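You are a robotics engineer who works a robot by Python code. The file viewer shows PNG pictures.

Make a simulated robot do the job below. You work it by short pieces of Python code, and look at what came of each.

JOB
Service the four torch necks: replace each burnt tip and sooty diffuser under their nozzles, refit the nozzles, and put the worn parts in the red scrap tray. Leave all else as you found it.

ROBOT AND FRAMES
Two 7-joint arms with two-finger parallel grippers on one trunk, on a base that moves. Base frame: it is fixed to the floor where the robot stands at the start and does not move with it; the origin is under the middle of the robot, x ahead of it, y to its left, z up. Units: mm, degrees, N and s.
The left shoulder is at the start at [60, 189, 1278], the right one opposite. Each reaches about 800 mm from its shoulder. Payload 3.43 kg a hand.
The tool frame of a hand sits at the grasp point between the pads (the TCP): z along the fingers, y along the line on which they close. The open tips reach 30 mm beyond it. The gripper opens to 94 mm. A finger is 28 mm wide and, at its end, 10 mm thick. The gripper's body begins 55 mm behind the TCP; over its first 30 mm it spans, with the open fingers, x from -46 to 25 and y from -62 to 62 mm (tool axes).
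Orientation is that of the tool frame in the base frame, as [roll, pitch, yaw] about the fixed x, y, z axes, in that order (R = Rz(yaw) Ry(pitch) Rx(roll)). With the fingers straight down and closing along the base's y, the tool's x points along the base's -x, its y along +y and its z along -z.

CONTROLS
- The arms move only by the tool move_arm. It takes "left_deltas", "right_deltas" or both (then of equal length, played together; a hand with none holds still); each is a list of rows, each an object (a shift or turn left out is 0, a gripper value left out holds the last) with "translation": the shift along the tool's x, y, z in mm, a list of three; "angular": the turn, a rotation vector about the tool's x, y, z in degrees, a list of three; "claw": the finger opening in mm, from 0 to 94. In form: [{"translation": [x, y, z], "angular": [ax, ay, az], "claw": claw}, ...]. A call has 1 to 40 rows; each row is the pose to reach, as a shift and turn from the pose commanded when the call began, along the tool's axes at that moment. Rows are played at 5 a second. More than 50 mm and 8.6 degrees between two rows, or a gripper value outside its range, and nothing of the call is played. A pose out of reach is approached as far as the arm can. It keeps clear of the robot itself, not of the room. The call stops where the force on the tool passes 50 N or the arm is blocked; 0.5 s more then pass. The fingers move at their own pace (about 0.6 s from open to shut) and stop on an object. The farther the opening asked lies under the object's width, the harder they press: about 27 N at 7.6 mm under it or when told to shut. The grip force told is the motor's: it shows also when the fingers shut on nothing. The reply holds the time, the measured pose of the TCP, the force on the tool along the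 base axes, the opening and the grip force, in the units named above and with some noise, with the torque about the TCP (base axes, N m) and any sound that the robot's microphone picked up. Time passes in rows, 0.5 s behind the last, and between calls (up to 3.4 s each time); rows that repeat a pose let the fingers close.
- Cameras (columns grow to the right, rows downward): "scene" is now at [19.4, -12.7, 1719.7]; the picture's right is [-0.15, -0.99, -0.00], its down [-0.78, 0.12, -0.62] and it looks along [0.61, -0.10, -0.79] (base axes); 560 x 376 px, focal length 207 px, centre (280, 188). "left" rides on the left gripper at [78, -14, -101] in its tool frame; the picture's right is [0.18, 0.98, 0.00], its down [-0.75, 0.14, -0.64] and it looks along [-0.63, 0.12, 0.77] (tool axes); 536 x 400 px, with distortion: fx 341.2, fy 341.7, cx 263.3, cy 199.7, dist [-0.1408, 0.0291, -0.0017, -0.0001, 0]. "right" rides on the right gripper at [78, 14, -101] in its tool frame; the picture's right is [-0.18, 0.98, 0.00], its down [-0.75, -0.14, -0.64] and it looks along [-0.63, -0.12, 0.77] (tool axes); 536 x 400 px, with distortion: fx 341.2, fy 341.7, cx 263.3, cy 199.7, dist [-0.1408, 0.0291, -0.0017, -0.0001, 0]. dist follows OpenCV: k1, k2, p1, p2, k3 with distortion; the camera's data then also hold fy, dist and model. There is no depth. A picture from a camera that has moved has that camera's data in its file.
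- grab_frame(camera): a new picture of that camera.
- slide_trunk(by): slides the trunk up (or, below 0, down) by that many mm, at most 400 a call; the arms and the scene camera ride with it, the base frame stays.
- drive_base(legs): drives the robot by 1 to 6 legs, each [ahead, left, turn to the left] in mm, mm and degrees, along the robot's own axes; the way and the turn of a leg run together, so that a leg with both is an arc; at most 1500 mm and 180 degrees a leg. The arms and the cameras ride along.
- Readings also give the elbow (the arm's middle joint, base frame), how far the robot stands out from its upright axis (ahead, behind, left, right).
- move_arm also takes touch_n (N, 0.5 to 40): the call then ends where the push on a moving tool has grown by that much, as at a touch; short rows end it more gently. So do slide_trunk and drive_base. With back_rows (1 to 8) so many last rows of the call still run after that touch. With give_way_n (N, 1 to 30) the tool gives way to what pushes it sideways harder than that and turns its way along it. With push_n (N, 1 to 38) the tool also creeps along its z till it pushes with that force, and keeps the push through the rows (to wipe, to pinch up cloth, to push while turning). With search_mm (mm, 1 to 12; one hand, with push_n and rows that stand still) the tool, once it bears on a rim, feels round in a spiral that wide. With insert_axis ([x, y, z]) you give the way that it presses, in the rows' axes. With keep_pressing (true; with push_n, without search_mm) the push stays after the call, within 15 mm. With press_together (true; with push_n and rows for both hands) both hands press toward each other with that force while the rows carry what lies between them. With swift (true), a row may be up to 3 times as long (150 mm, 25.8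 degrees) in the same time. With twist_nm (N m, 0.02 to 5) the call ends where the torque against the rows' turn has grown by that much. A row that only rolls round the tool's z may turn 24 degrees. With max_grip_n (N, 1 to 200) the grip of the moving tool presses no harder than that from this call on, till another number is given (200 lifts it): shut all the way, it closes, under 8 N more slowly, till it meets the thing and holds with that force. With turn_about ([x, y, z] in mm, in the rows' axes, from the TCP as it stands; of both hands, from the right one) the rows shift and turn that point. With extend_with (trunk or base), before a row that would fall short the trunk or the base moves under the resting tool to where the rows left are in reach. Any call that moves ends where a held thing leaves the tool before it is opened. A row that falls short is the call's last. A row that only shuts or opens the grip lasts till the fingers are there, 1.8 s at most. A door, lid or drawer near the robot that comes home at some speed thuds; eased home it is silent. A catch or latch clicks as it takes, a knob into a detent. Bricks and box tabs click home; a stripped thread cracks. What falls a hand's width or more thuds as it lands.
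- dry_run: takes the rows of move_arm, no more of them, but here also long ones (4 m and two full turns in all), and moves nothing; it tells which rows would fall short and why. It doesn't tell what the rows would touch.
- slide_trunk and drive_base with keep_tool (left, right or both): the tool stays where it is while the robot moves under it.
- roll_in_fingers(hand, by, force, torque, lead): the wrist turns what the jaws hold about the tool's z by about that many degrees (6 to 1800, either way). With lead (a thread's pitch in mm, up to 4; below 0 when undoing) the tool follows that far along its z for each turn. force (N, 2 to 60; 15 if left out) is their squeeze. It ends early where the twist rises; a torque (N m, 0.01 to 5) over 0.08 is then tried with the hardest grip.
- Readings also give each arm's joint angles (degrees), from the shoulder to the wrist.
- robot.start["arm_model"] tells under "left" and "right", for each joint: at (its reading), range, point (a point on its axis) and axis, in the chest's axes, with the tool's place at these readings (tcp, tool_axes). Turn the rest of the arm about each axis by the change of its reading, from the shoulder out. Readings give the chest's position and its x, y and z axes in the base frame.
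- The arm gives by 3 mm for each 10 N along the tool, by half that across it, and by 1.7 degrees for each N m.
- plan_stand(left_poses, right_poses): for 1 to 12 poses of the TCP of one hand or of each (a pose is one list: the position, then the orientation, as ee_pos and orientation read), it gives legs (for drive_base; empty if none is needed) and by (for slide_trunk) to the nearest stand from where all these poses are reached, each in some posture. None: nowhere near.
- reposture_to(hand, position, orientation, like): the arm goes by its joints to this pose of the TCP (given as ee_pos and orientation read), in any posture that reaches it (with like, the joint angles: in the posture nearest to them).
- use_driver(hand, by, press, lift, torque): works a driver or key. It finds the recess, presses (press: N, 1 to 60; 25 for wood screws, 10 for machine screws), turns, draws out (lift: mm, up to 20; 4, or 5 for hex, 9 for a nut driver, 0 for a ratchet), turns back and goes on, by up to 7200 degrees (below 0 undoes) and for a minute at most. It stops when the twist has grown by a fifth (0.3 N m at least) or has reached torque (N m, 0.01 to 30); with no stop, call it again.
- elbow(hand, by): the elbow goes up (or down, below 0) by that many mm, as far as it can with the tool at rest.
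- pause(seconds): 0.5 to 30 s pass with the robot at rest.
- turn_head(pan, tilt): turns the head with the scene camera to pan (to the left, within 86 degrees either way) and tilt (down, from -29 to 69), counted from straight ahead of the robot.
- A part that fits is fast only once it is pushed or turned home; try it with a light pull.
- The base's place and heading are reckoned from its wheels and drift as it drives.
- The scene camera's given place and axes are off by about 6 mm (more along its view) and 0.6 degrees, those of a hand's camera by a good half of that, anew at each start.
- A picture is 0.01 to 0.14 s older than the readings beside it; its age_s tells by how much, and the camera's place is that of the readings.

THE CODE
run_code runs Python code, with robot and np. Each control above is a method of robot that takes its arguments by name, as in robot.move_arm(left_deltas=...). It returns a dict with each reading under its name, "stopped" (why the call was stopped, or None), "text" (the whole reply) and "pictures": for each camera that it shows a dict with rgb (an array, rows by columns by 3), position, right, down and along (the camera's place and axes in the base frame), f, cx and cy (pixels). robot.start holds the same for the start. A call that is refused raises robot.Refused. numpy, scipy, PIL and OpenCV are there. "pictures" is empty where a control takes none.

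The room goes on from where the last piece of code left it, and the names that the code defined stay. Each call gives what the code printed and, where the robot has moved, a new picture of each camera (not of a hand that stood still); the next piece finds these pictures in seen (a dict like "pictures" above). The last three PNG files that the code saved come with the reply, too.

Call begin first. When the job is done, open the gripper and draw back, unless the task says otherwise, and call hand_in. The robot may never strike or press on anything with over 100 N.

Request:
begin()

```text
The code runs in /workdir/runs/start0.
clock: 0.0
left_ee_pos: [333.5, 105.5, 1196.5]
left_orientation: [-180.0, 0.1, 180.0]
left_contact_force: [-0.1, -0.4, -0.4]
left_wrist_torque: [0.02, -0.01, -0.01]
left_width: 94.0
left_grasp_force: 0.2
left_joint angles: [-16.9, 6.2, 5.0, 128.0, 0.0, 40.7, 16.9]
left_elbow: [140.0, 164.4, 1588.5]
right_ee_pos: [341.7, -232.2, 1216.2]
right_orientation: [179.9, -0.1, -180.0]
right_contact_force: [0.2, -0.4, 0.0]
right_wrist_torque: [0.0, 0.0, 0.0]
right_width: 94.4
right_grasp_force: 0.1
right_joint angles: [8.6, -4.5, 19.6, 117.6, 0.0, 47.3, -8.6]
right_elbow: [122.4, -198.0, 1579.8]
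trunk travel left (down, up): [-850.0, 140.0]
robot x, y, heading: [-3.0, 0.7, 0.1]
stands out: [389.0, 230.0, 270.0, 294.0]
chest position: [-0.7, -1.4, 1277.5]
chest axes: [[1.0, 0.0, -0.0008], [0.0, 1.0, 0.0003], [0.0008, -0.0003, 1.0]]
head pan, tilt: [-8.9, 51.7]
at 0 s; pictures: scene, right, left
```

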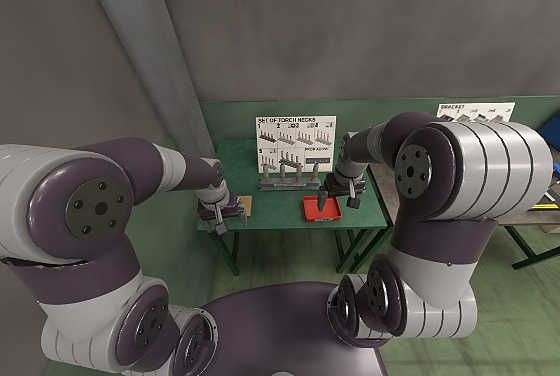

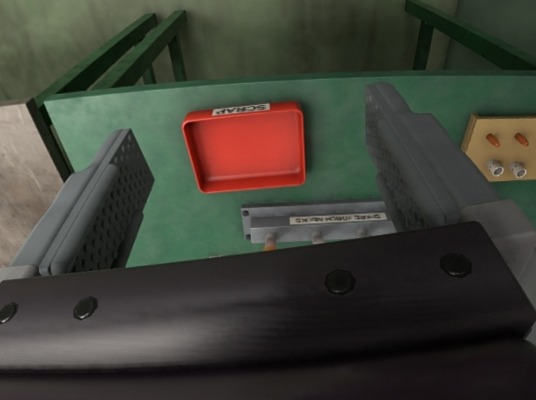

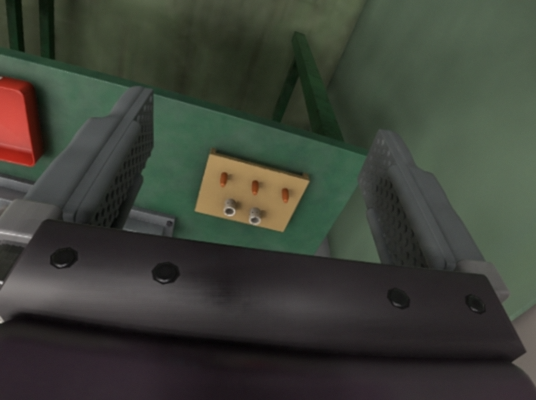

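```python
from PIL import Image
import cv2, json
print(robot.start.keys())
print(robot.start['arm_model'])
for k,v in robot.start['pictures'].items():
    print(k,{a:b for a,b in v.items() if a!='rgb'})
im=robot.start['pictures']['scene']['rgb']
Image.fromarray(im[100:250,200:400]).resize((1200,900),Image.LANCZOS).save('a.png')
print([m for m in dir(robot) if not m.startswith('_')])
```

```text
dict_keys(['stopped', 'text', 'clock', 'left_ee_pos', 'left_orientation', 'left_contact_force', 'left_wrist_torque', 'left_width', 'left_grasp_force', 'left_joint angles', 'left_elbow', 'right_ee_pos', 'right_orientation', 'right_contact_force', 'right_wrist_torque', 'right_width', 'right_grasp_force', 'right_joint angles', 'right_elbow', 'trunk travel left (down, up)', 'robot x, y, heading', 'stands out', 'chest position', 'chest axes', 'head pan, tilt', 'pictures', 'arm_model'])
{'left': {'at': [-16.85, 6.24, 5.0, 128.01, 0.0, 40.75, 16.85], 'range': [[-129.0, 129.0], [-18.0, 155.0], [-26.0, 95.0], [2.0, 147.0], [-164.0, 164.0], [-115.0, 55.0], [-172.0, 172.0]], 'point': [[59.1, 189.2, -99.6], [59.0, 189.2, 0.4], [75.4, 184.3, 158.2], [137.4, 165.5, 307.2], [216.7, 141.5, 264.4], [331.7, 106.6, 125.1], [331.8, 106.6, 55.1]], 'axis': [[-0.0008, 0.0003, 1.0], [0.2899, 0.9571, -0.0001], [0.2899, 0.9571, -0.0001], [0.2899, 0.9571, -0.0001], [-0.6253, 0.1895, 0.757], [0.2899, 0.9571, 0.0], [-0.0008, 0.0003, 1.0]], 'slides': [False, False, False, False, False, False, False], 'tcp': [331.9, 106.6, -79.9], 'tool_axes': [[-1.0, 0.0, -0.0008], [0.0, 1.0, -0.0003], [0.0008, -0.0003, -1.0]]}, 'right': {'at': [8.6, -4.46, 19.61, 117.6, -0.01, 47.26, -8.6], 'range': [[-129.0, 129.0], [-18.0, 155.0], [-26.0, 95.0], [2.0, 147.0], [-164.0, 164.0], [-115.0, 55.0], [-172.0, 172.0]], 'point': [[59.1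, -188.5, -99.5], [59.0, -188.5, 0.5], [46.6, -186.6, 158.8], [120.7, -197.7, 303.0], [206.8, -210.8, 269.8], [340.4, -231.0, 145.1], [340.5, -231.0, 75.1]], 'axis': [[0.0008, -0.0003, -1.0], [0.1495, 0.9888, -0.0002], [0.1495, 0.9888, -0.0002], [0.1495, 0.9888, -0.0002], [0.7266, -0.11, -0.6782], [0.1495, 0.9888, -0.0002], [0.0007, -0.0004, -1.0]], 'slides': [False, False, False, False, False, False, False], 'tcp': [340.6, -231.1, -59.9], 'tool_axes': [[-1.0, 0.0, -0.0007], [0.0, 1.0, -0.0004], [0.0007, -0.0004, -1.0]]}}
scene {'position': array([  19.4,  -12.7, 1719.7]), 'right': array([-1.547e-01, -9.880e-01, -2.000e-04]), 'down': array([-0.7755,  0.1216, -0.6195]), 'along': array([ 0.612 , -0.0957, -0.785 ]), 'f': 206.7, 'cx': 280.0, 'cy': 188.0, 'age_s': 0.035}
right {'position': array([ 264.1, -217.1, 1319.3]), 'right': array([ 1.844e-01,  9.828e-01, -1.000e-04]), 'down': array([ 0.7544, -0.1415,  0.641 ]), 'along': array([ 0.6299, -0.1184, -0.7675]), 'f': 341.2, 'cx': 263.3, 'cy': 199.7, 'fy': 341.7, 'dist': array([-1.408e-01,  2.910e-02, -1.700e-03, -1.000e-04,  0.000e+00]), 'model': 'radial', 'age_s': 0.03}
left {'position': array([ 255.2,   91.9, 1297. ]), 'right': array([-1.843e-01,  9.829e-01,  5.000e-04]), 'down': array([0.753 , 0.141 , 0.6428]), 'along': array([ 0.6317,  0.1188, -0.766 ]), 'f': 341.2, 'cx': 263.3, 'cy': 199.7, 'fy': 341.7, 'dist': array([-1.408e-01,  2.910e-02, -1.700e-03, -1.000e-04,  0.000e+00]), 'model': 'radial', 'age_s': 0.034}
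['Refused', 'start']
at 0 s; pictures: a.png
```

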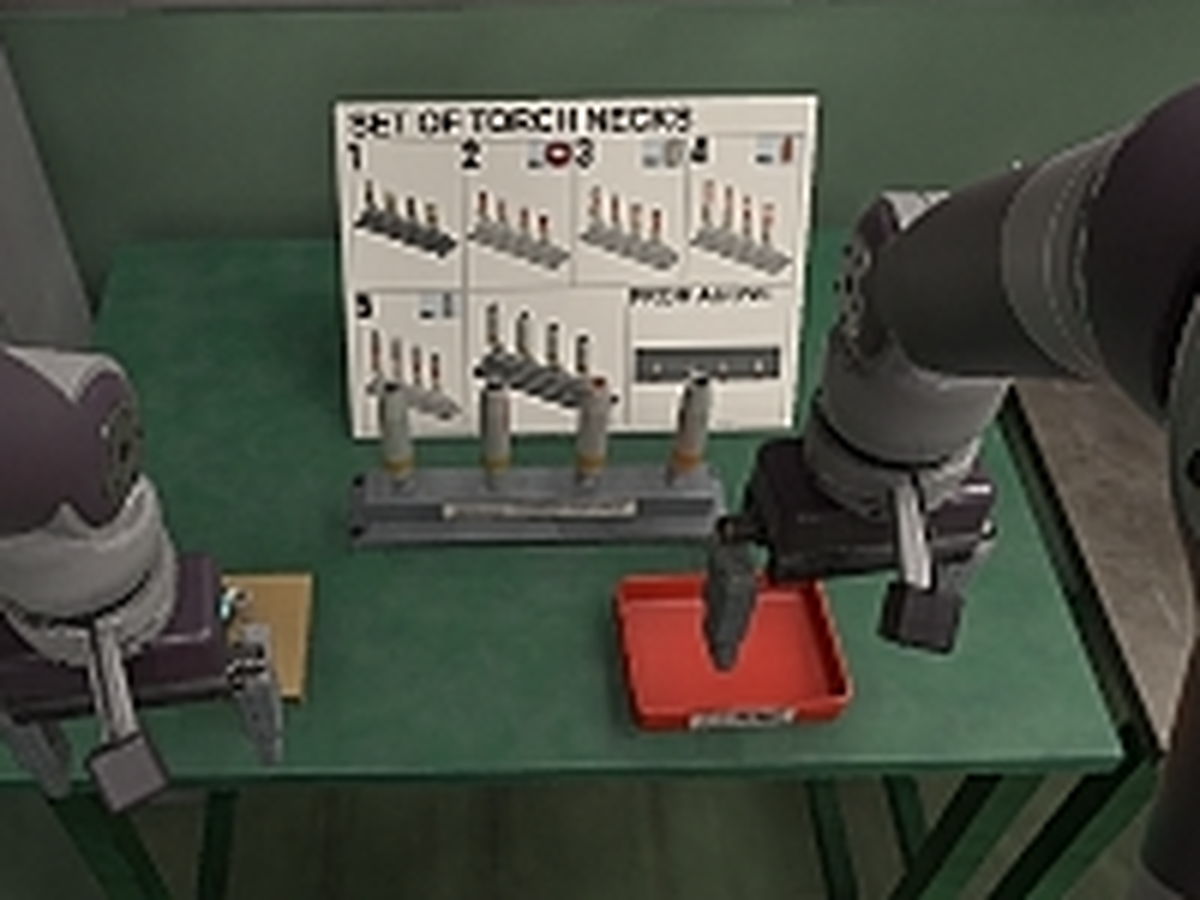

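```python
from scipy.spatial.transform import Rotation as Rot
np.set_printoptions(precision=2,suppress=True)
def ray(c,u,v):
    if 'dist' in c:
        K=np.array([[c['f'],0,c['cx']],[0,c['fy'],c['cy']],[0,0,1.]])
        p=cv2.undistortPointsIter(np.array([[[u,v]]],float),K,np.array(c['dist'],float),None,None,(3,100,1e-9))[0,0]
    else: p=[(u-c['cx'])/c['f'],(v-c['cy'])/c['f']]
    d=p[0]*np.array(c['right'])+p[1]*np.array(c['down'])+np.array(c['along'])
    return np.array(c['position'],float),d/np.linalg.norm(d)
def proj(c,P):
    P=np.atleast_2d(np.array(P,float))-np.array(c['position'])
    x=P@c['right'];y=P@c['down'];z=P@c['along']
    x=x/z;y=y/z
    if 'dist' in c:
        k1,k2,p1,p2,k3=c['dist'];r2=x*x+y*y
        s=1+k1*r2+k2*r2**2+k3*r2**3
        xd=x*s+2*p1*x*y+p2*(r2+2*x*x); yd=y*s+p1*(r2+2*y*y)+2*p2*x*y
        return np.c_[c['f']*xd+c['cx'],c['fy']*yd+c['cy']]
    return np.c_[c['f']*x+c['cx'],c['f']*y+c['cy']]
def tri(obs):
    A=np.zeros((3,3));b=np.zeros(3);rs=[]
    for c,u,v in obs:
        o,d=ray(c,u,v);M=np.eye(3)-np.outer(d,d);A+=M;b+=M@o;rs.append((o,M))
    P=np.linalg.solve(A,b)
    return P,[round(float(np.linalg.norm(M@(P-o))),1) for o,M in rs]
def onz(c,u,v,z):
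    o,d=ray(c,u,v);return o+d*(z-o[2])/d[2]
S=robot.start['pictures']
print(tri([(S['right'],496,166),(S['left'],230,209)]))
print(tri([(S['right'],519,170),(S['left'],255,216)]))
print(tri([(S['right'],305,180),(S['left'],37,163),(S['scene'],302.7,196.3)]))
print(tri([(S['right'],461,149),(S['left'],195,210),(S['scene'],252,195.8)]))
```

```text
(array([625.4 , 106.51, 881.58]), [1.3, 1.3])
(array([636.28, 149.41, 882.75]), [1.8, 1.8])
(array([ 606.43, -215.58,  868.03]), [4.2, 4.7, 7.7])
(array([608.82,  40.78, 896.86]), [32.7, 17.3, 22.7])
at 0 s; pictures: none, as the robot has not moved
```

```python
c=S['scene']
def sc(u,v): return (200+(u+.5)/6-.5,100+(v+.5)/6-.5)
for n,(u,v) in dict(front=(600,765),frontR=(1115,760),back=(300,240),signL=(355,437),signR=(795,428),rackL=(352,545),rackR=(720,540),trayFL=(635,728),trayFR=(845,720),blockBR=(312,575)).items():
    print(n,onz(c,*sc(u,v),850))
for n,(u,v) in dict(n1=(398,480),n2=(497,477),n3=(590,475),n4=(685,472)).items():
    print(n,onz(c,*sc(u,v),890))
ST={'r':robot.start}
def upd(r):
    ST['r']=r
    return r
def Rof(o): return Rot.from_euler('xyz',o,degrees=True).as_matrix()
def pose(h):
    r=ST['r'];return np.array(r[h+'_ee_pos'],float),Rof(r[h+'_orientation'])
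def eul(R): return Rot.from_matrix(R).as_euler('xyz',degrees=True)
def brief(r,h=None):
    for hh in ([h] if h else ['left','right']):
        print(hh,'pos',r[hh+'_ee_pos'],'ori',r[hh+'_orientation'],'F',r[hh+'_contact_force'],'T',r[hh+'_wrist_torque'],'w',r[hh+'_width'],'g',r[hh+'_grasp_force'],'J',r[hh+'_joint angles'])
    print('t',r['clock'],'stopped',r['stopped'])
print(robot.start['text'])
```

```text
front [ 453.9  -173.03  850.  ]
frontR [ 395.99 -570.51  850.  ]
back [1129.07   16.12  850.  ]
signL [827.96 -16.58 850.  ]
signR [ 774.45 -433.06  850.  ]
rackL [699.17  -2.07 850.  ]
rackR [ 654.16 -325.41  850.  ]
trayFL [ 481.45 -207.39  850.  ]
trayFR [ 462.58 -374.44  850.  ]
blockBR [671.72  35.24 850.  ]
n1 [733.73 -49.1  890.  ]
n2 [ 723.67 -135.79  890.  ]
n3 [ 713.25 -217.34  890.  ]
n4 [ 703.66 -301.14  890.  ]
clock: 0.0
left_ee_pos: [333.5, 105.5, 1196.5]
left_orientation: [-180.0, 0.1, 180.0]
left_contact_force: [-0.1, -0.4, -0.4]
left_wrist_torque: [0.02, -0.01, -0.01]
left_width: 94.0
left_grasp_force: 0.2
left_joint angles: [-16.9, 6.2, 5.0, 128.0, 0.0, 40.7, 16.9]
left_elbow: [140.0, 164.4, 1588.5]
right_ee_pos: [341.7, -232.2, 1216.2]
right_orientation: [179.9, -0.1, -180.0]
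right_contact_force: [0.2, -0.4, 0.0]
right_wrist_torque: [0.0, 0.0, 0.0]
right_width: 94.4
right_grasp_force: 0.1
right_joint angles: [8.6, -4.5, 19.6, 117.6, 0.0, 47.3, -8.6]
right_elbow: [122.4, -198.0, 1579.8]
trunk travel left (down, up): [-850.0, 140.0]
robot x, y, heading: [-3.0, 0.7, 0.1]
stands out: [389.0, 230.0, 270.0, 294.0]
chest position: [-0.7, -1.4, 1277.5]
chest axes: [[1.0, 0.0, -0.0008], [0.0, 1.0, 0.0003], [0.0008, -0.0003, 1.0]]
head pan, tilt: [-8.9, 51.7]
at 0 s; pictures: none, as the robot has not moved
```

```python
def Rz(a): return Rot.from_euler('z',a,degrees=True).as_matrix()
def Ry(a): return Rot.from_euler('y',a,degrees=True).as_matrix()
def Rx(a): return Rot.from_euler('x',a,degrees=True).as_matrix()
RD=np.diag([-1.,1,-1])
def Rdown(yaw=0,pitch=0): return Rz(yaw)@Ry(-pitch)@RD   # pitch>0: fingers lean forward
def rows_to(h,wps,claw=None,step=30,astep=6):
    p0,R0=pose(h); rows=[]; pa,Ra=p0,R0
    for p,R in wps:
        p=np.array(p,float); R=Ra if R is None else R
        rv=Rot.from_matrix(Ra.T@R).as_rotvec()
        n=max(1,int(np.ceil(np.linalg.norm(p-pa)/step)),int(np.ceil(np.degrees(np.linalg.norm(rv))/astep)))
        for i in range(1,n+1):
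            pi=pa+(p-pa)*i/n; Ri=Ra@Rot.from_rotvec(rv*i/n).as_matrix()
            row={'translation':[float(x) for x in R0.T@(pi-p0)],'angular':[float(x) for x in Rot.from_matrix(R0.T@Ri).as_rotvec(degrees=True)]}
            if claw is not None: row['claw']=float(claw)
            rows.append(row)
        pa,Ra=p,R
    return rows
def mv(h,p,R=None,claw=None,step=30,astep=6,hold=1,quiet=False,**kw):
    rows=rows_to(h,[(p,R)],claw,step,astep); rows+= [rows[-1]]*hold
    r=upd(robot.move_arm(**{h+'_deltas':rows},**kw))
    if not quiet or r['stopped']: brief(r,h)
    return r
def dry(h,p,R):
    return robot.dry_run(**{h+'_deltas':rows_to(h,[(p,R)])})['text']
CAM={'left':np.array([78,-14,-101.]),'right':np.array([78,14,-101.])}
def grab(cam):
    r=robot.grab_frame(camera=cam); return r['pictures'][cam]
def save(c,name,box=None,s=2,rot=False):
    im=Image.fromarray(c['rgb'])
    if box: im=im.crop(box)
    im=im.resize((int(im.width*s),int(im.height*s)),Image.BICUBIC)
    if rot: im=im.rotate(180)
    im.save(name)
R=Rdown(2,40); p=np.array([520,-190,1150])-R@CAM['right']
print(p,dry('right',p,R))
r=mv('right',p,R)
print(r['text'])
save(r['pictures']['right'],'a.png',s=2.5,rot=True)
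```

```text
[ 645.09 -199.64 1122.77] every row is in reach
right pos [646.6, -199.5, 1127.1] ori [-179.9, 40.1, -178.0] F [-1.0, 0.2, 0.0] T [-0.02, 0.02, 0.01] w 94.4 g 0.1 J [1.7, 30.5, 33.6, 71.4, 27.7, 5.0, -30.5]
t 3.5 stopped None
clock: 3.5
left_ee_pos: [333.6, 105.4, 1196.8]
left_orientation: [-180.0, 0.0, 180.0]
left_contact_force: [-0.1, 0.4, -0.1]
left_wrist_torque: [0.04, -0.01, 0.04]
left_width: 94.0
left_grasp_force: 0.1
left_joint angles: [-16.9, 6.1, 5.0, 128.1, 0.0, 40.9, 17.0]
left_elbow: [135.9, 165.1, 1586.9]
right_ee_pos: [646.6, -199.5, 1127.1]
right_orientation: [-179.9, 40.1, -178.0]
right_contact_force: [-1.0, 0.2, 0.0]
right_wrist_torque: [-0.02, 0.02, 0.01]
right_width: 94.4
right_grasp_force: 0.1
right_joint angles: [1.7, 30.5, 33.6, 71.4, 27.7, 5.0, -30.5]
right_elbow: [298.3, -195.4, 1455.9]
right joints allow a turn about the tool's z of: [290.0, -160.0]
trunk travel left (down, up): [-850.0, 140.0]
robot x, y, heading: [-3.0, 0.7, 0.1]
stands out: [678.0, 230.0, 270.0, 262.0]
chest position: [2.0, -1.5, 1277.6]
chest axes: [[1.0, 0.0, -0.0015], [0.0, 1.0, 0.0002], [0.0015, -0.0002, 1.0]]
head pan, tilt: [-8.9, 51.7]
Traceback (most recent call last):
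  File "code4", line 40, in <module>
    save(r['pictures']['right'],'a.png',s=2.5,rot=True)
         ~~~~~~~~~~~~~^^^^^^^^^
KeyError: 'right'
at 4 s; pictures: scene, right
```

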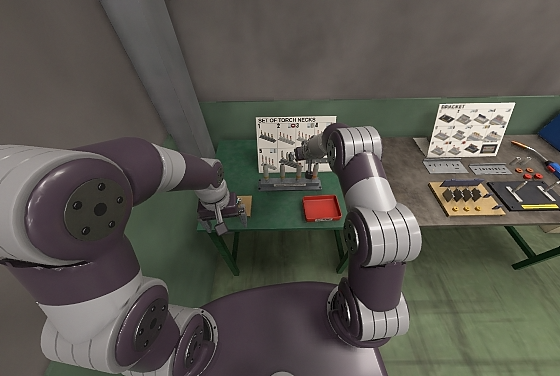

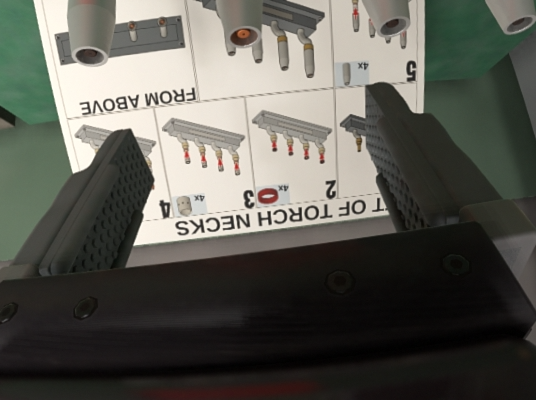

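```python
V={}
V['s1']=seen['right']
save(seen['right'],'a.png',box=(0,0,536,260),s=3,rot=True)
R=Rdown(2,40); p=np.array([490,-230,1100])-R@CAM['right']
print(p)
r=mv('right',p,R,hold=3)
V['s2']=grab('right'); save(V['s2'],'b.png',box=(0,0,536,260),s=3,rot=True)
```

```text
[ 615.09 -239.64 1072.77]
right pos [613.3, -240.2, 1070.9] ori [-179.9, 40.1, -178.0] F [-0.1, 0.3, 0.0] T [0.01, 0.02, 0.0] w 94.4 g 0.1 J [7.5, 17.0, 73.3, 44.1, 45.9, 8.4, -53.0]
t 4.8 stopped None
at 5 s; pictures: scene, right, a.png, b.png
```

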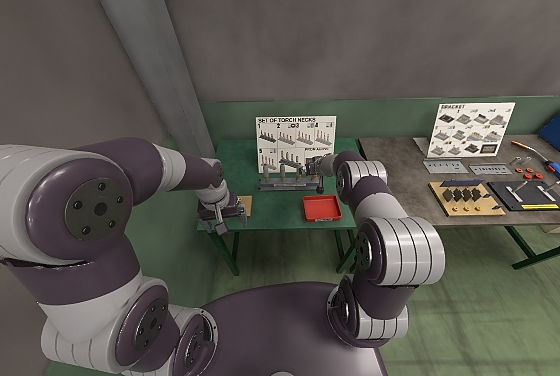

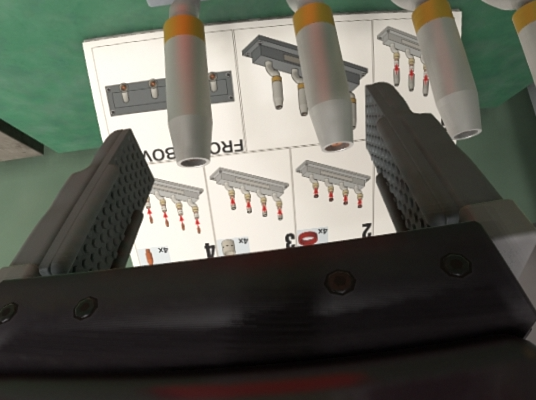

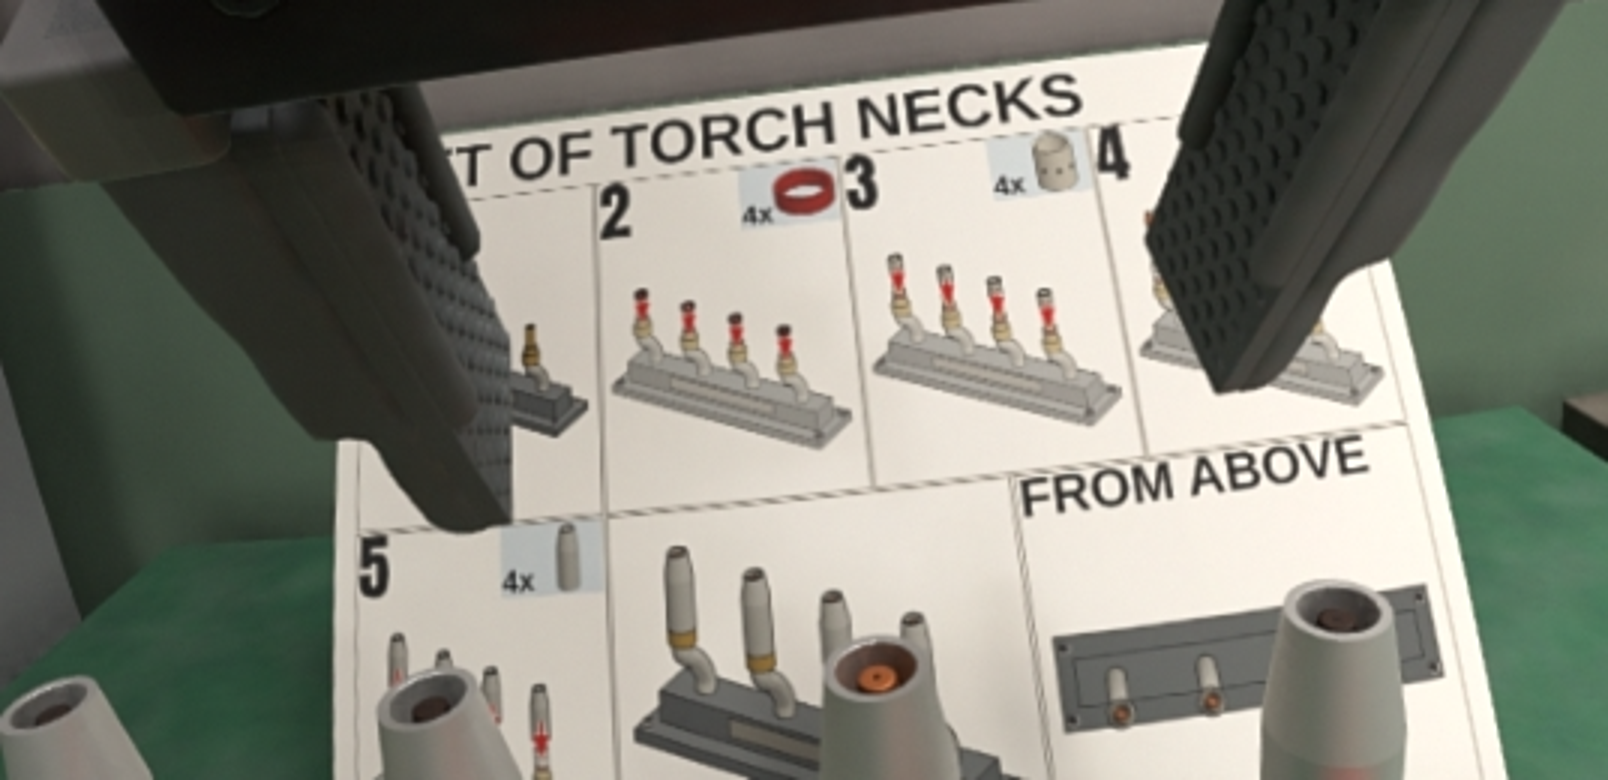

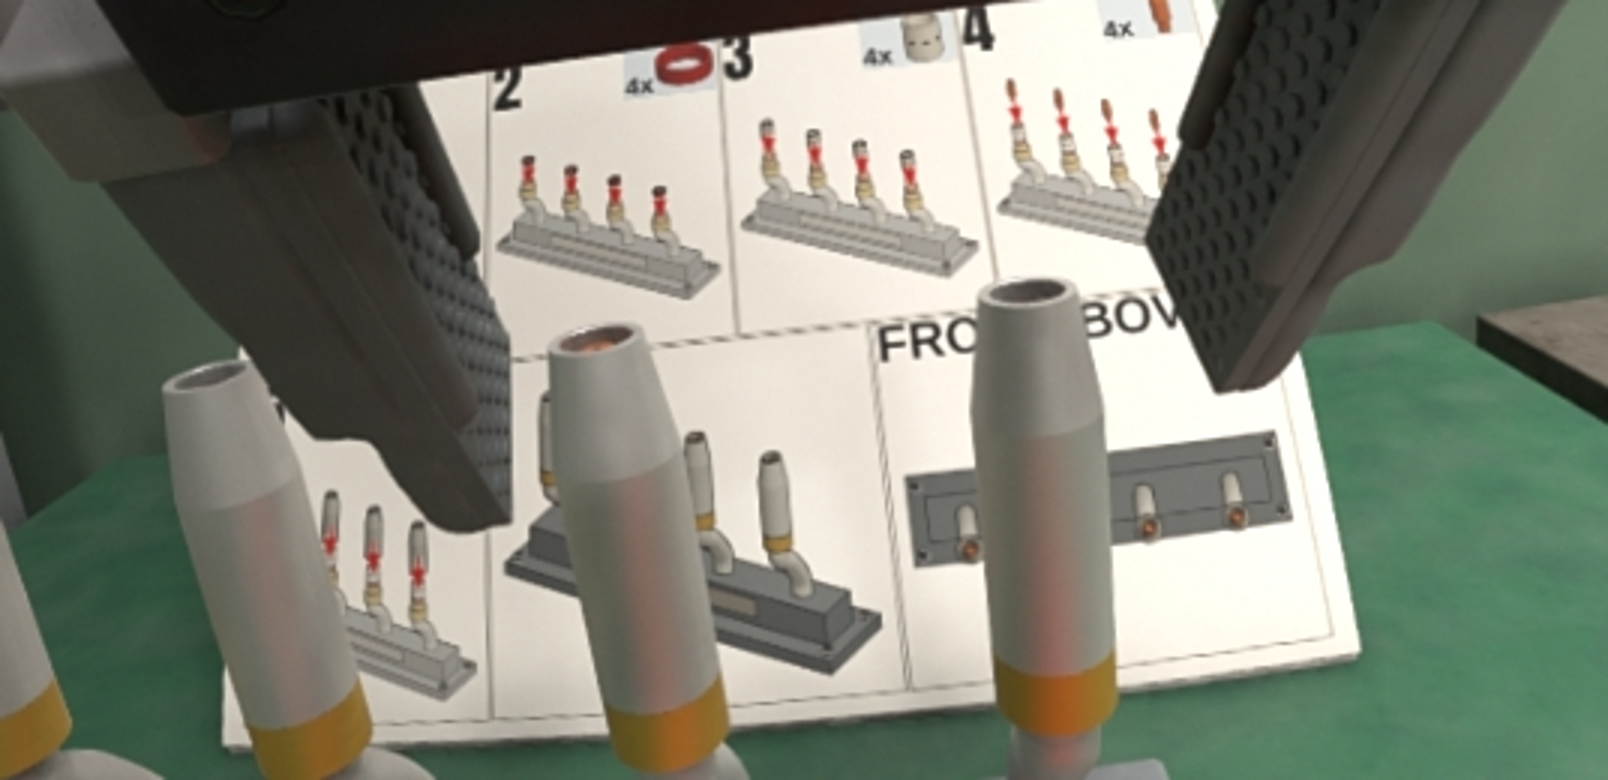

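```python
def un(u,v,box=(0,0,536,260),s=3,rot=True):
    W=(box[2]-box[0])*s;H=(box[3]-box[1])*s
    if rot: u=W-1-u; v=H-1-v
    return box[0]+(u+.5)/s-.5, box[1]+(v+.5)/s-.5
for n,a,b in [(2,(430,697),(207,378)),(3,(874,668),(596,338)),(4,(1338,606),(1028,291))]:
    print(n,tri([(V['s1'],*un(*a)),(V['s2'],*un(*b))]))
print(onz(V['s1'],*un(48,703),1020))
print('sign BR',onz(V['s2'],*un(1360,655),850),'BL',onz(V['s2'],*un(224,750),850))
print('sign corner panel', tri([(V['s1'],*un(1011,476)),(V['s2'],*un(868,322))]))
print('ring icon', tri([(V['s1'],*un(804,190)),(V['s2'],*un(684,63))]))
```

```text
2 (array([ 679.37, -123.9 , 1042.6 ]), [0.0, 0.0])
3 (array([ 668.92, -202.07, 1043.29]), [0.4, 0.4])
4 (array([ 658.38, -280.26, 1044.09]), [0.4, 0.4])
[ 723.65  -15.79 1020.  ]
sign BR [ 773.45 -428.27  850.  ] BL [825.31  -7.4  850.  ]
sign corner panel (array([ 845.72, -273.64,  978.86]), [0.0, 0.0])
ring icon (array([ 919.59, -218.15, 1076.98]), [0.0, 0.0])
at 5 s; pictures: none, as the robot has not moved
```

```python
p,R=pose('right')
mv('right',p+[-80,0,60],R)
mv('right',[345,-260,1215],Rdown(0,0),hold=2)
r=upd(robot.drive_base(legs=[[185,-34,-7.7]]))
print(r['text'])
```

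```text
right pos [534.8, -241.0, 1130.2] ori [-179.9, 40.2, -178.0] F [-0.3, 0.3, -0.8] T [0.03, 0.01, -0.03] w 94.4 g 0.0 J [9.3, -13.2, 85.2, 61.4, 46.0, 10.0, -54.3]
t 6.2 stopped None
right pos [342.4, -262.3, 1216.9] ori [179.6, -0.2, 180.0] F [-0.3, 0.5, -0.5] T [0.03, 0.01, 0.03] w 94.4 g 0.0 J [14.6, -8.8, 31.5, 109.9, 0.3, 47.7, -14.6]
t 9.4 stopped None
clock: 11.5
left_ee_pos: [530.4, 11.1, 1196.7]
left_orientation: [179.9, -0.2, 172.1]
left_contact_force: [-0.2, 0.0, -0.2]
left_wrist_torque: [0.01, 0.01, 0.04]
left_width: 94.0
left_grasp_force: 0.0
left_joint angles: [-16.9, -0.1, 19.3, 120.7, 0.0, 40.2, 16.9]
left_elbow: [342.2, 95.7, 1586.0]
right_ee_pos: [487.5, -354.6, 1215.4]
right_orientation: [179.6, -0.3, 171.9]
right_contact_force: [0.3, 0.6, 0.5]
right_wrist_torque: [0.01, -0.04, 0.0]
right_width: 94.4
right_grasp_force: 0.0
right_joint angles: [14.6, -8.8, 31.4, 109.9, 0.3, 47.7, -14.6]
right_elbow: [279.8, -268.5, 1581.3]
trunk travel left (down, up): [-862.0, 128.0]
robot x, y, heading: [186.5, -46.1, -8.0]
stands out: [394.0, 248.0, 270.0, 325.0]
chest position: [185.9, -48.1, 1290.1]
chest axes: [[0.9903, -0.139, -0.0021], [0.139, 0.9903, 0.0007], [0.002, -0.001, 1.0]]
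head pan, tilt: [-8.9, 51.7]
at 11 s; pictures: scene, right, left
```

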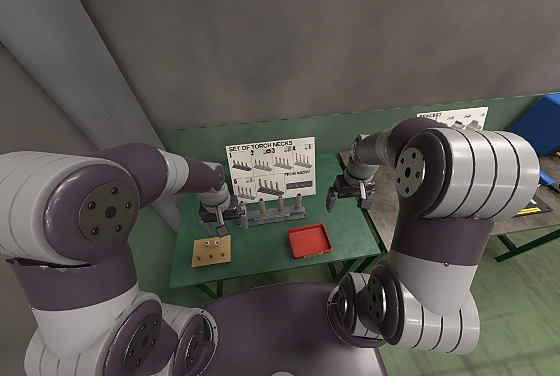

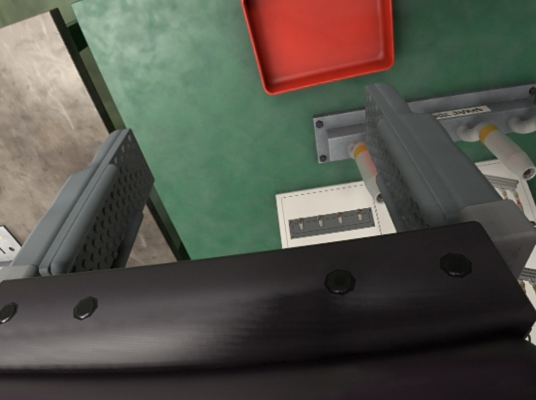

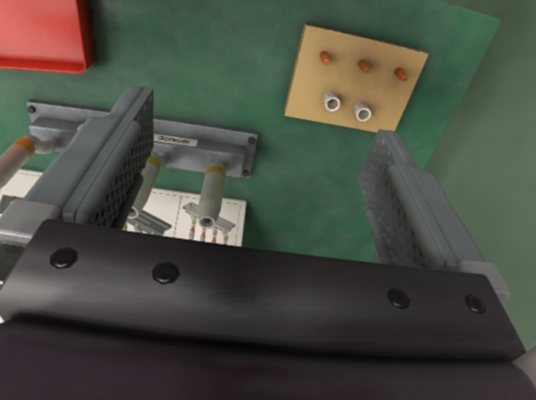

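```python
YAW=-7.7
V['l0']=seen['left'];V['r0']=seen['right']
r=mv('left',[560,130,1100],Rdown(YAW,0),hold=1)
r=mv('left',[560,130,980],Rdown(YAW,0),hold=4)
V['b1']=grab('left'); save(V['b1'],'a.png',box=(0,0,536,260),s=3,rot=True)
r=mv('left',[530,135,940],Rdown(YAW,20),hold=4)
V['b2']=grab('left'); save(V['b2'],'b.png',box=(0,0,536,260),s=3,rot=True)
```

```text
left pos [558.5, 131.9, 1101.9] ori [-180.0, -0.1, 172.1] F [-0.1, 0.2, -0.6] T [-0.02, -0.02, -0.02] w 94.0 g 0.0 J [8.1, 10.4, 29.1, 119.2, -0.1, 21.3, -8.0]
t 13.9 stopped None
left pos [560.6, 128.8, 979.2] ori [-179.9, 0.0, 172.5] F [0.5, 0.2, 0.1] T [0.02, -0.03, 0.02] w 94.0 g 0.1 J [7.5, 29.6, 39.1, 108.0, 1.6, 3.0, -8.6]
t 15.8 stopped None
left pos [529.9, 136.1, 941.4] ori [-180.0, 20.0, 172.4] F [0.7, 0.7, 0.3] T [-0.01, -0.01, 0.0] w 94.0 g 0.0 J [11.8, 23.9, 63.5, 107.2, -6.9, -34.5, -5.1]
t 17.9 stopped None
at 18 s; pictures: scene, left, a.png, b.png
```

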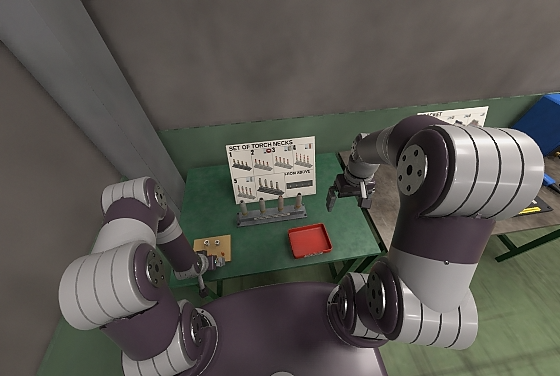

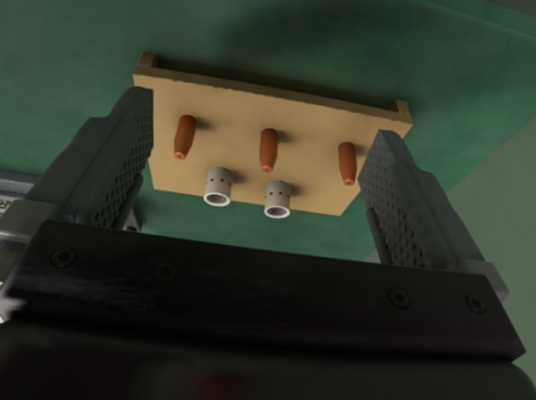

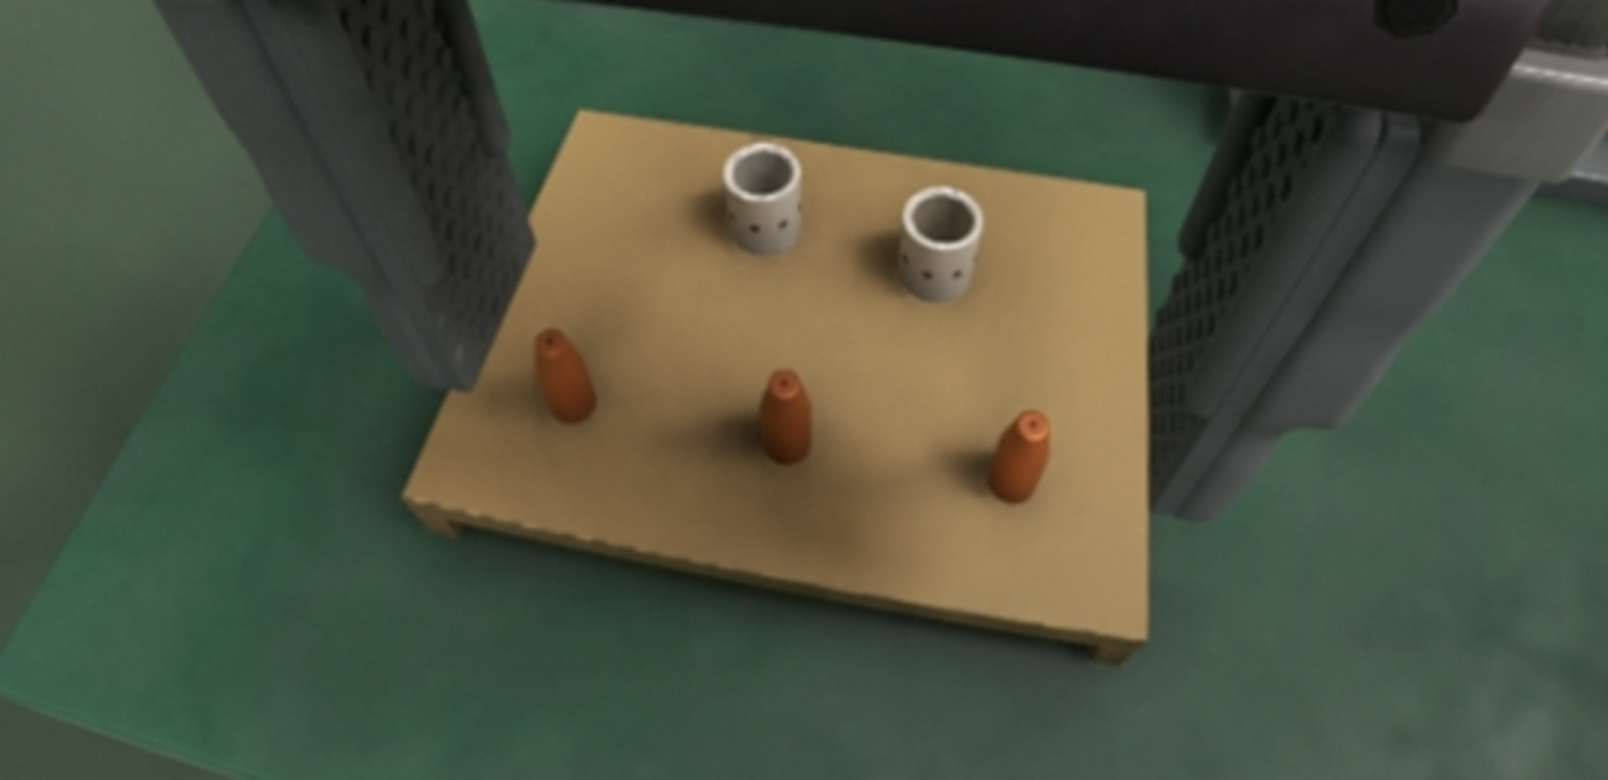

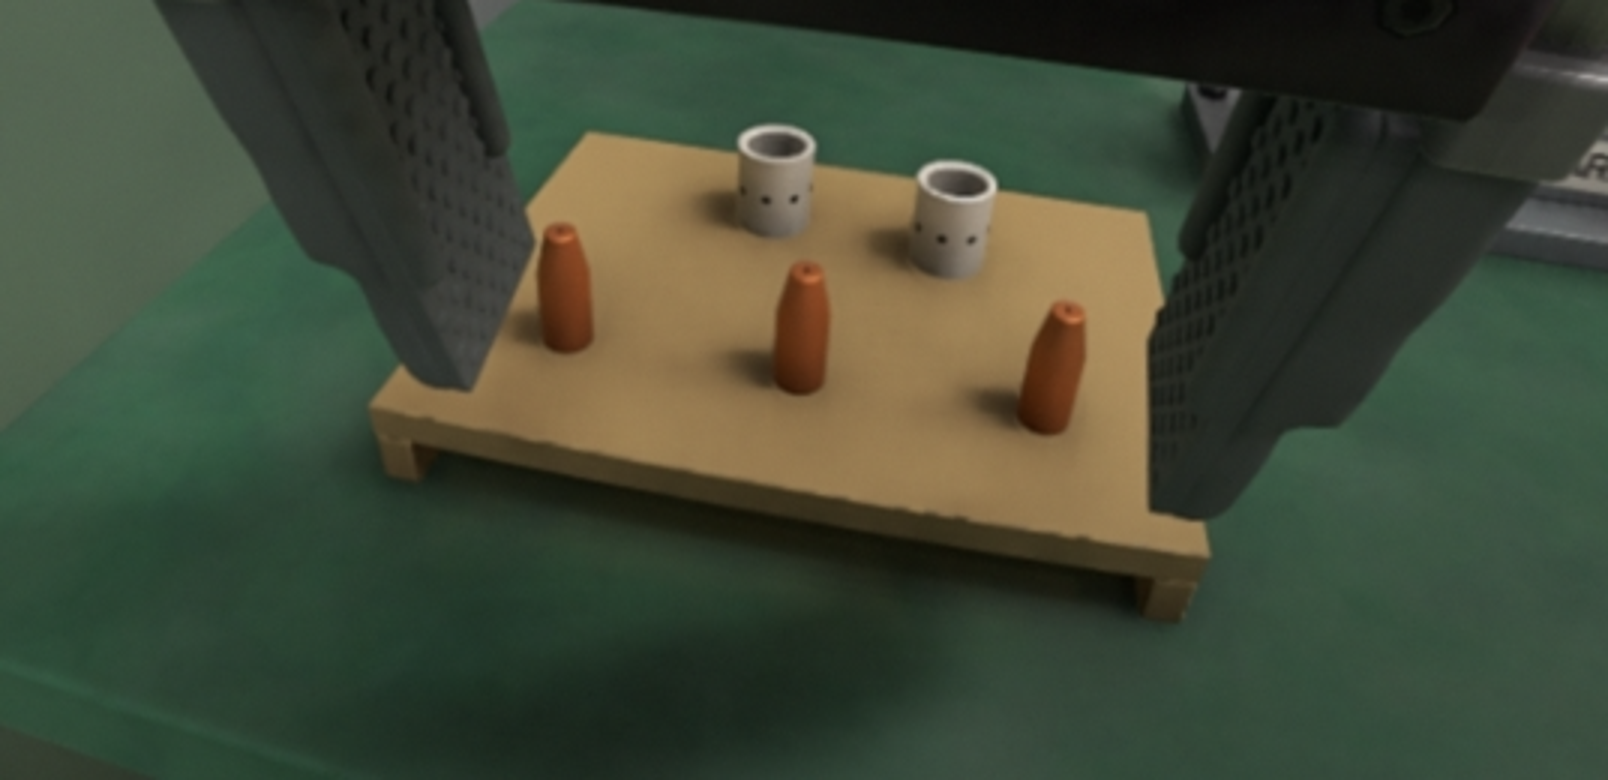

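```python
F1=dict(tA=(550,342),tB=(785,383),tC=(1033,425),dA=(763,171),dB=(942,215),cBL=(581,110),cBR=(1144,190),cFL=(403,494),cFR=(1147,641))
F2=dict(tA=(561,231),tB=(807,270),tC=(1068,310),dA=(777,143),dB=(956,181),cBL=(589,131),cBR=(1146,212),cFL=(369,405),cFR=(1209,557))
PT={}
for k in F1:
    PT[k],e=tri([(V['b1'],*un(*F1[k])),(V['b2'],*un(*F2[k]))]); print(k,PT[k],e)
print('foot',tri([(V['b1'],*un(1120,664)),(V['b2'],*un(1183,620))]))
def snap(h,name):
    r=upd(robot.pause(seconds=0.5))
    c=dict(grab(h)); c['tp']=np.array(r[h+'_ee_pos']); c['tR']=Rof(r[h+'_orientation']); c['h']=h
    V[name]=c; return c
mv('left',[560,130,980],Rdown(YAW,0))
ctr=np.array([600,135,0])
for yw in (-60,50,95):
    R=Rdown(YAW+yw,0); p=ctr+Rz(YAW+yw)@np.array([-25,0,0])+[0,0,965]
    print(yw,dry('left',p,R))
```

```text
tA [588.26 185.74 894.28] [0.3, 0.3]
tB [582.02 136.1  893.84] [0.1, 0.1]
tC [575.14  86.49 893.85] [0.1, 0.1]
dA [643.   146.18 887.88] [0.1, 0.1]
dB [632.53 102.6  886.9 ] [0.1, 0.1]
cBL [681.14 203.21 866.67] [0.1, 0.1]
cBR [661.65  44.25 864.88] [0.0, 0.0]
cFL [563.6  220.3  866.13] [0.2, 0.2]
cFR [541.29  60.75 866.61] [0.2, 0.2]
foot (array([540.98,  61.44, 849.11]), [0.4, 0.4])
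left pos [560.6, 129.2, 977.4] ori [-180.0, 0.1, 171.9] F [-1.0, 0.3, -0.1] T [-0.02, -0.01, 0.01] w 94.0 g 0.1 J [7.3, 37.3, 25.8, 116.7, -12.8, 0.1, 5.5]
t 19.4 stopped None
-60 every row is in reach
50 every row is in reach
95 every row is in reach
at 19 s; pictures: scene, left
```

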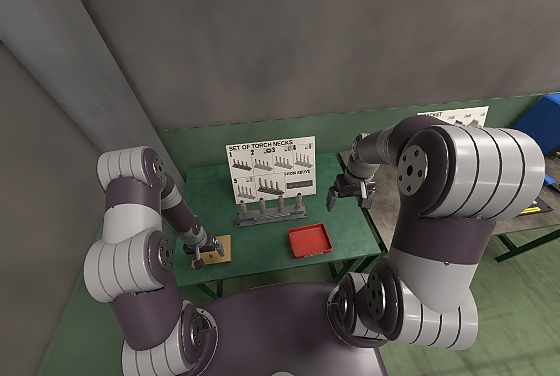

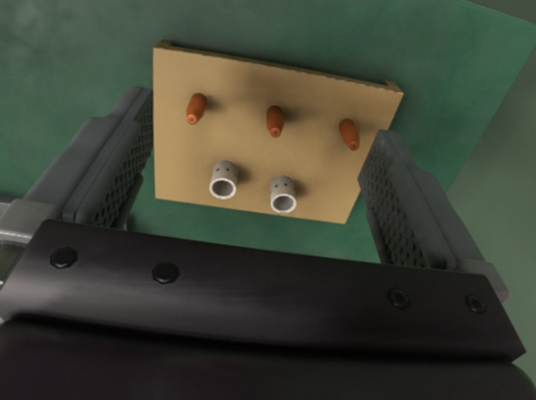

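```python
snap('left','L0')
for i,(yw,pt,dz,back) in enumerate([(-60,0,965,25),(-100,0,965,25),(0,0,950,25),(50,0,965,25),(90,0,965,25),(0,25,950,55),(0,-15,975,-5)]):
    R=Rdown(YAW+yw,pt); p=ctr+Rz(YAW+yw)@np.array([-back,0,0])+[0,0,dz]
    d=dry('left',p,R)
    if 'every row' not in d: print(yw,d); continue
    mv('left',p,R,astep=8,hold=2)
    snap('left','L%d'%(i+1))
def mont(cs,name,box=(0,0,536,260),s=1.5,ncol=2,rot=True):
    ims=[Image.fromarray(c['rgb']).crop(box) for c in cs]
    w,h=int(ims[0].width*s),int(ims[0].height*s)
    M=Image.new('RGB',(w*ncol,h*((len(ims)+ncol-1)//ncol)))
    for i,im in enumerate(ims):
        im=im.resize((w,h),Image.BICUBIC)
        M.paste(im.rotate(180) if rot else im,((i%ncol)*w,(i//ncol)*h))
    M.save(name)
mont([V[k] for k in V if k[0]=='L'],'a.png')
```

```text
left pos [589.2, 156.8, 966.1] ori [179.8, -0.2, 112.6] F [-0.4, -0.3, 0.9] T [-0.04, 0.0, 0.01] w 94.0 g 0.1 J [12.5, 58.5, -7.4, 128.4, -43.9, 0.2, -28.0]
t 21.9 stopped None
left pos [606.8, 160.1, 965.1] ori [-179.9, 0.4, 72.3] F [-0.4, -0.4, -0.5] T [-0.03, 0.05, -0.02] w 94.0 g 0.2 J [12.8, 63.1, -12.1, 125.3, 4.6, 4.1, -117.1]
t 24.3 stopped None
left pos [575.3, 138.9, 952.5] ori [179.6, 0.1, 172.2] F [-0.4, 0.2, 0.0] T [-0.03, -0.03, 0.02] w 94.0 g 0.0 J [9.0, 43.7, 21.8, 114.6, 40.0, -0.5, -48.8]
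t 27.9 stopped None
left pos [581.9, 117.0, 961.9] ori [-179.9, -0.3, -137.5] F [0.2, -0.1, 0.1] T [0.02, 0.03, -0.02] w 94.0 g 0.0 J [5.5, 54.0, -0.8, 126.7, 65.0, 0.3, -20.0]
t 30.3 stopped None
left pos [594.0, 112.2, 967.3] ori [-180.0, -0.1, -97.9] F [0.0, -0.2, -1.1] T [0.03, 0.01, -0.01] w 94.0 g 0.1 J [4.5, 61.1, -11.9, 129.2, 5.7, 1.6, 79.9]
t 33.0 stopped None
0 left hand would fall short: row 12, 13, 14, 15, 16 (row 12: joint 3, 7 at its end (1 is at the shoulder); short by 6.0 mm and 6.0 degrees; another posture of the arm reaches the last pose; with extend_with the robot looks for a place from which the rows are in reach)
left pos [606.8, 134.1, 975.7] ori [180.0, -15.1, 172.5] F [-0.7, -0.5, 0.4] T [0.0, -0.01, -0.02] w 94.0 g 0.1 J [7.2, 64.0, -12.1, 114.2, -3.6, 28.8, -3.4]
t 36.6 stopped None
at 37 s; pictures: scene, left, a.png
```

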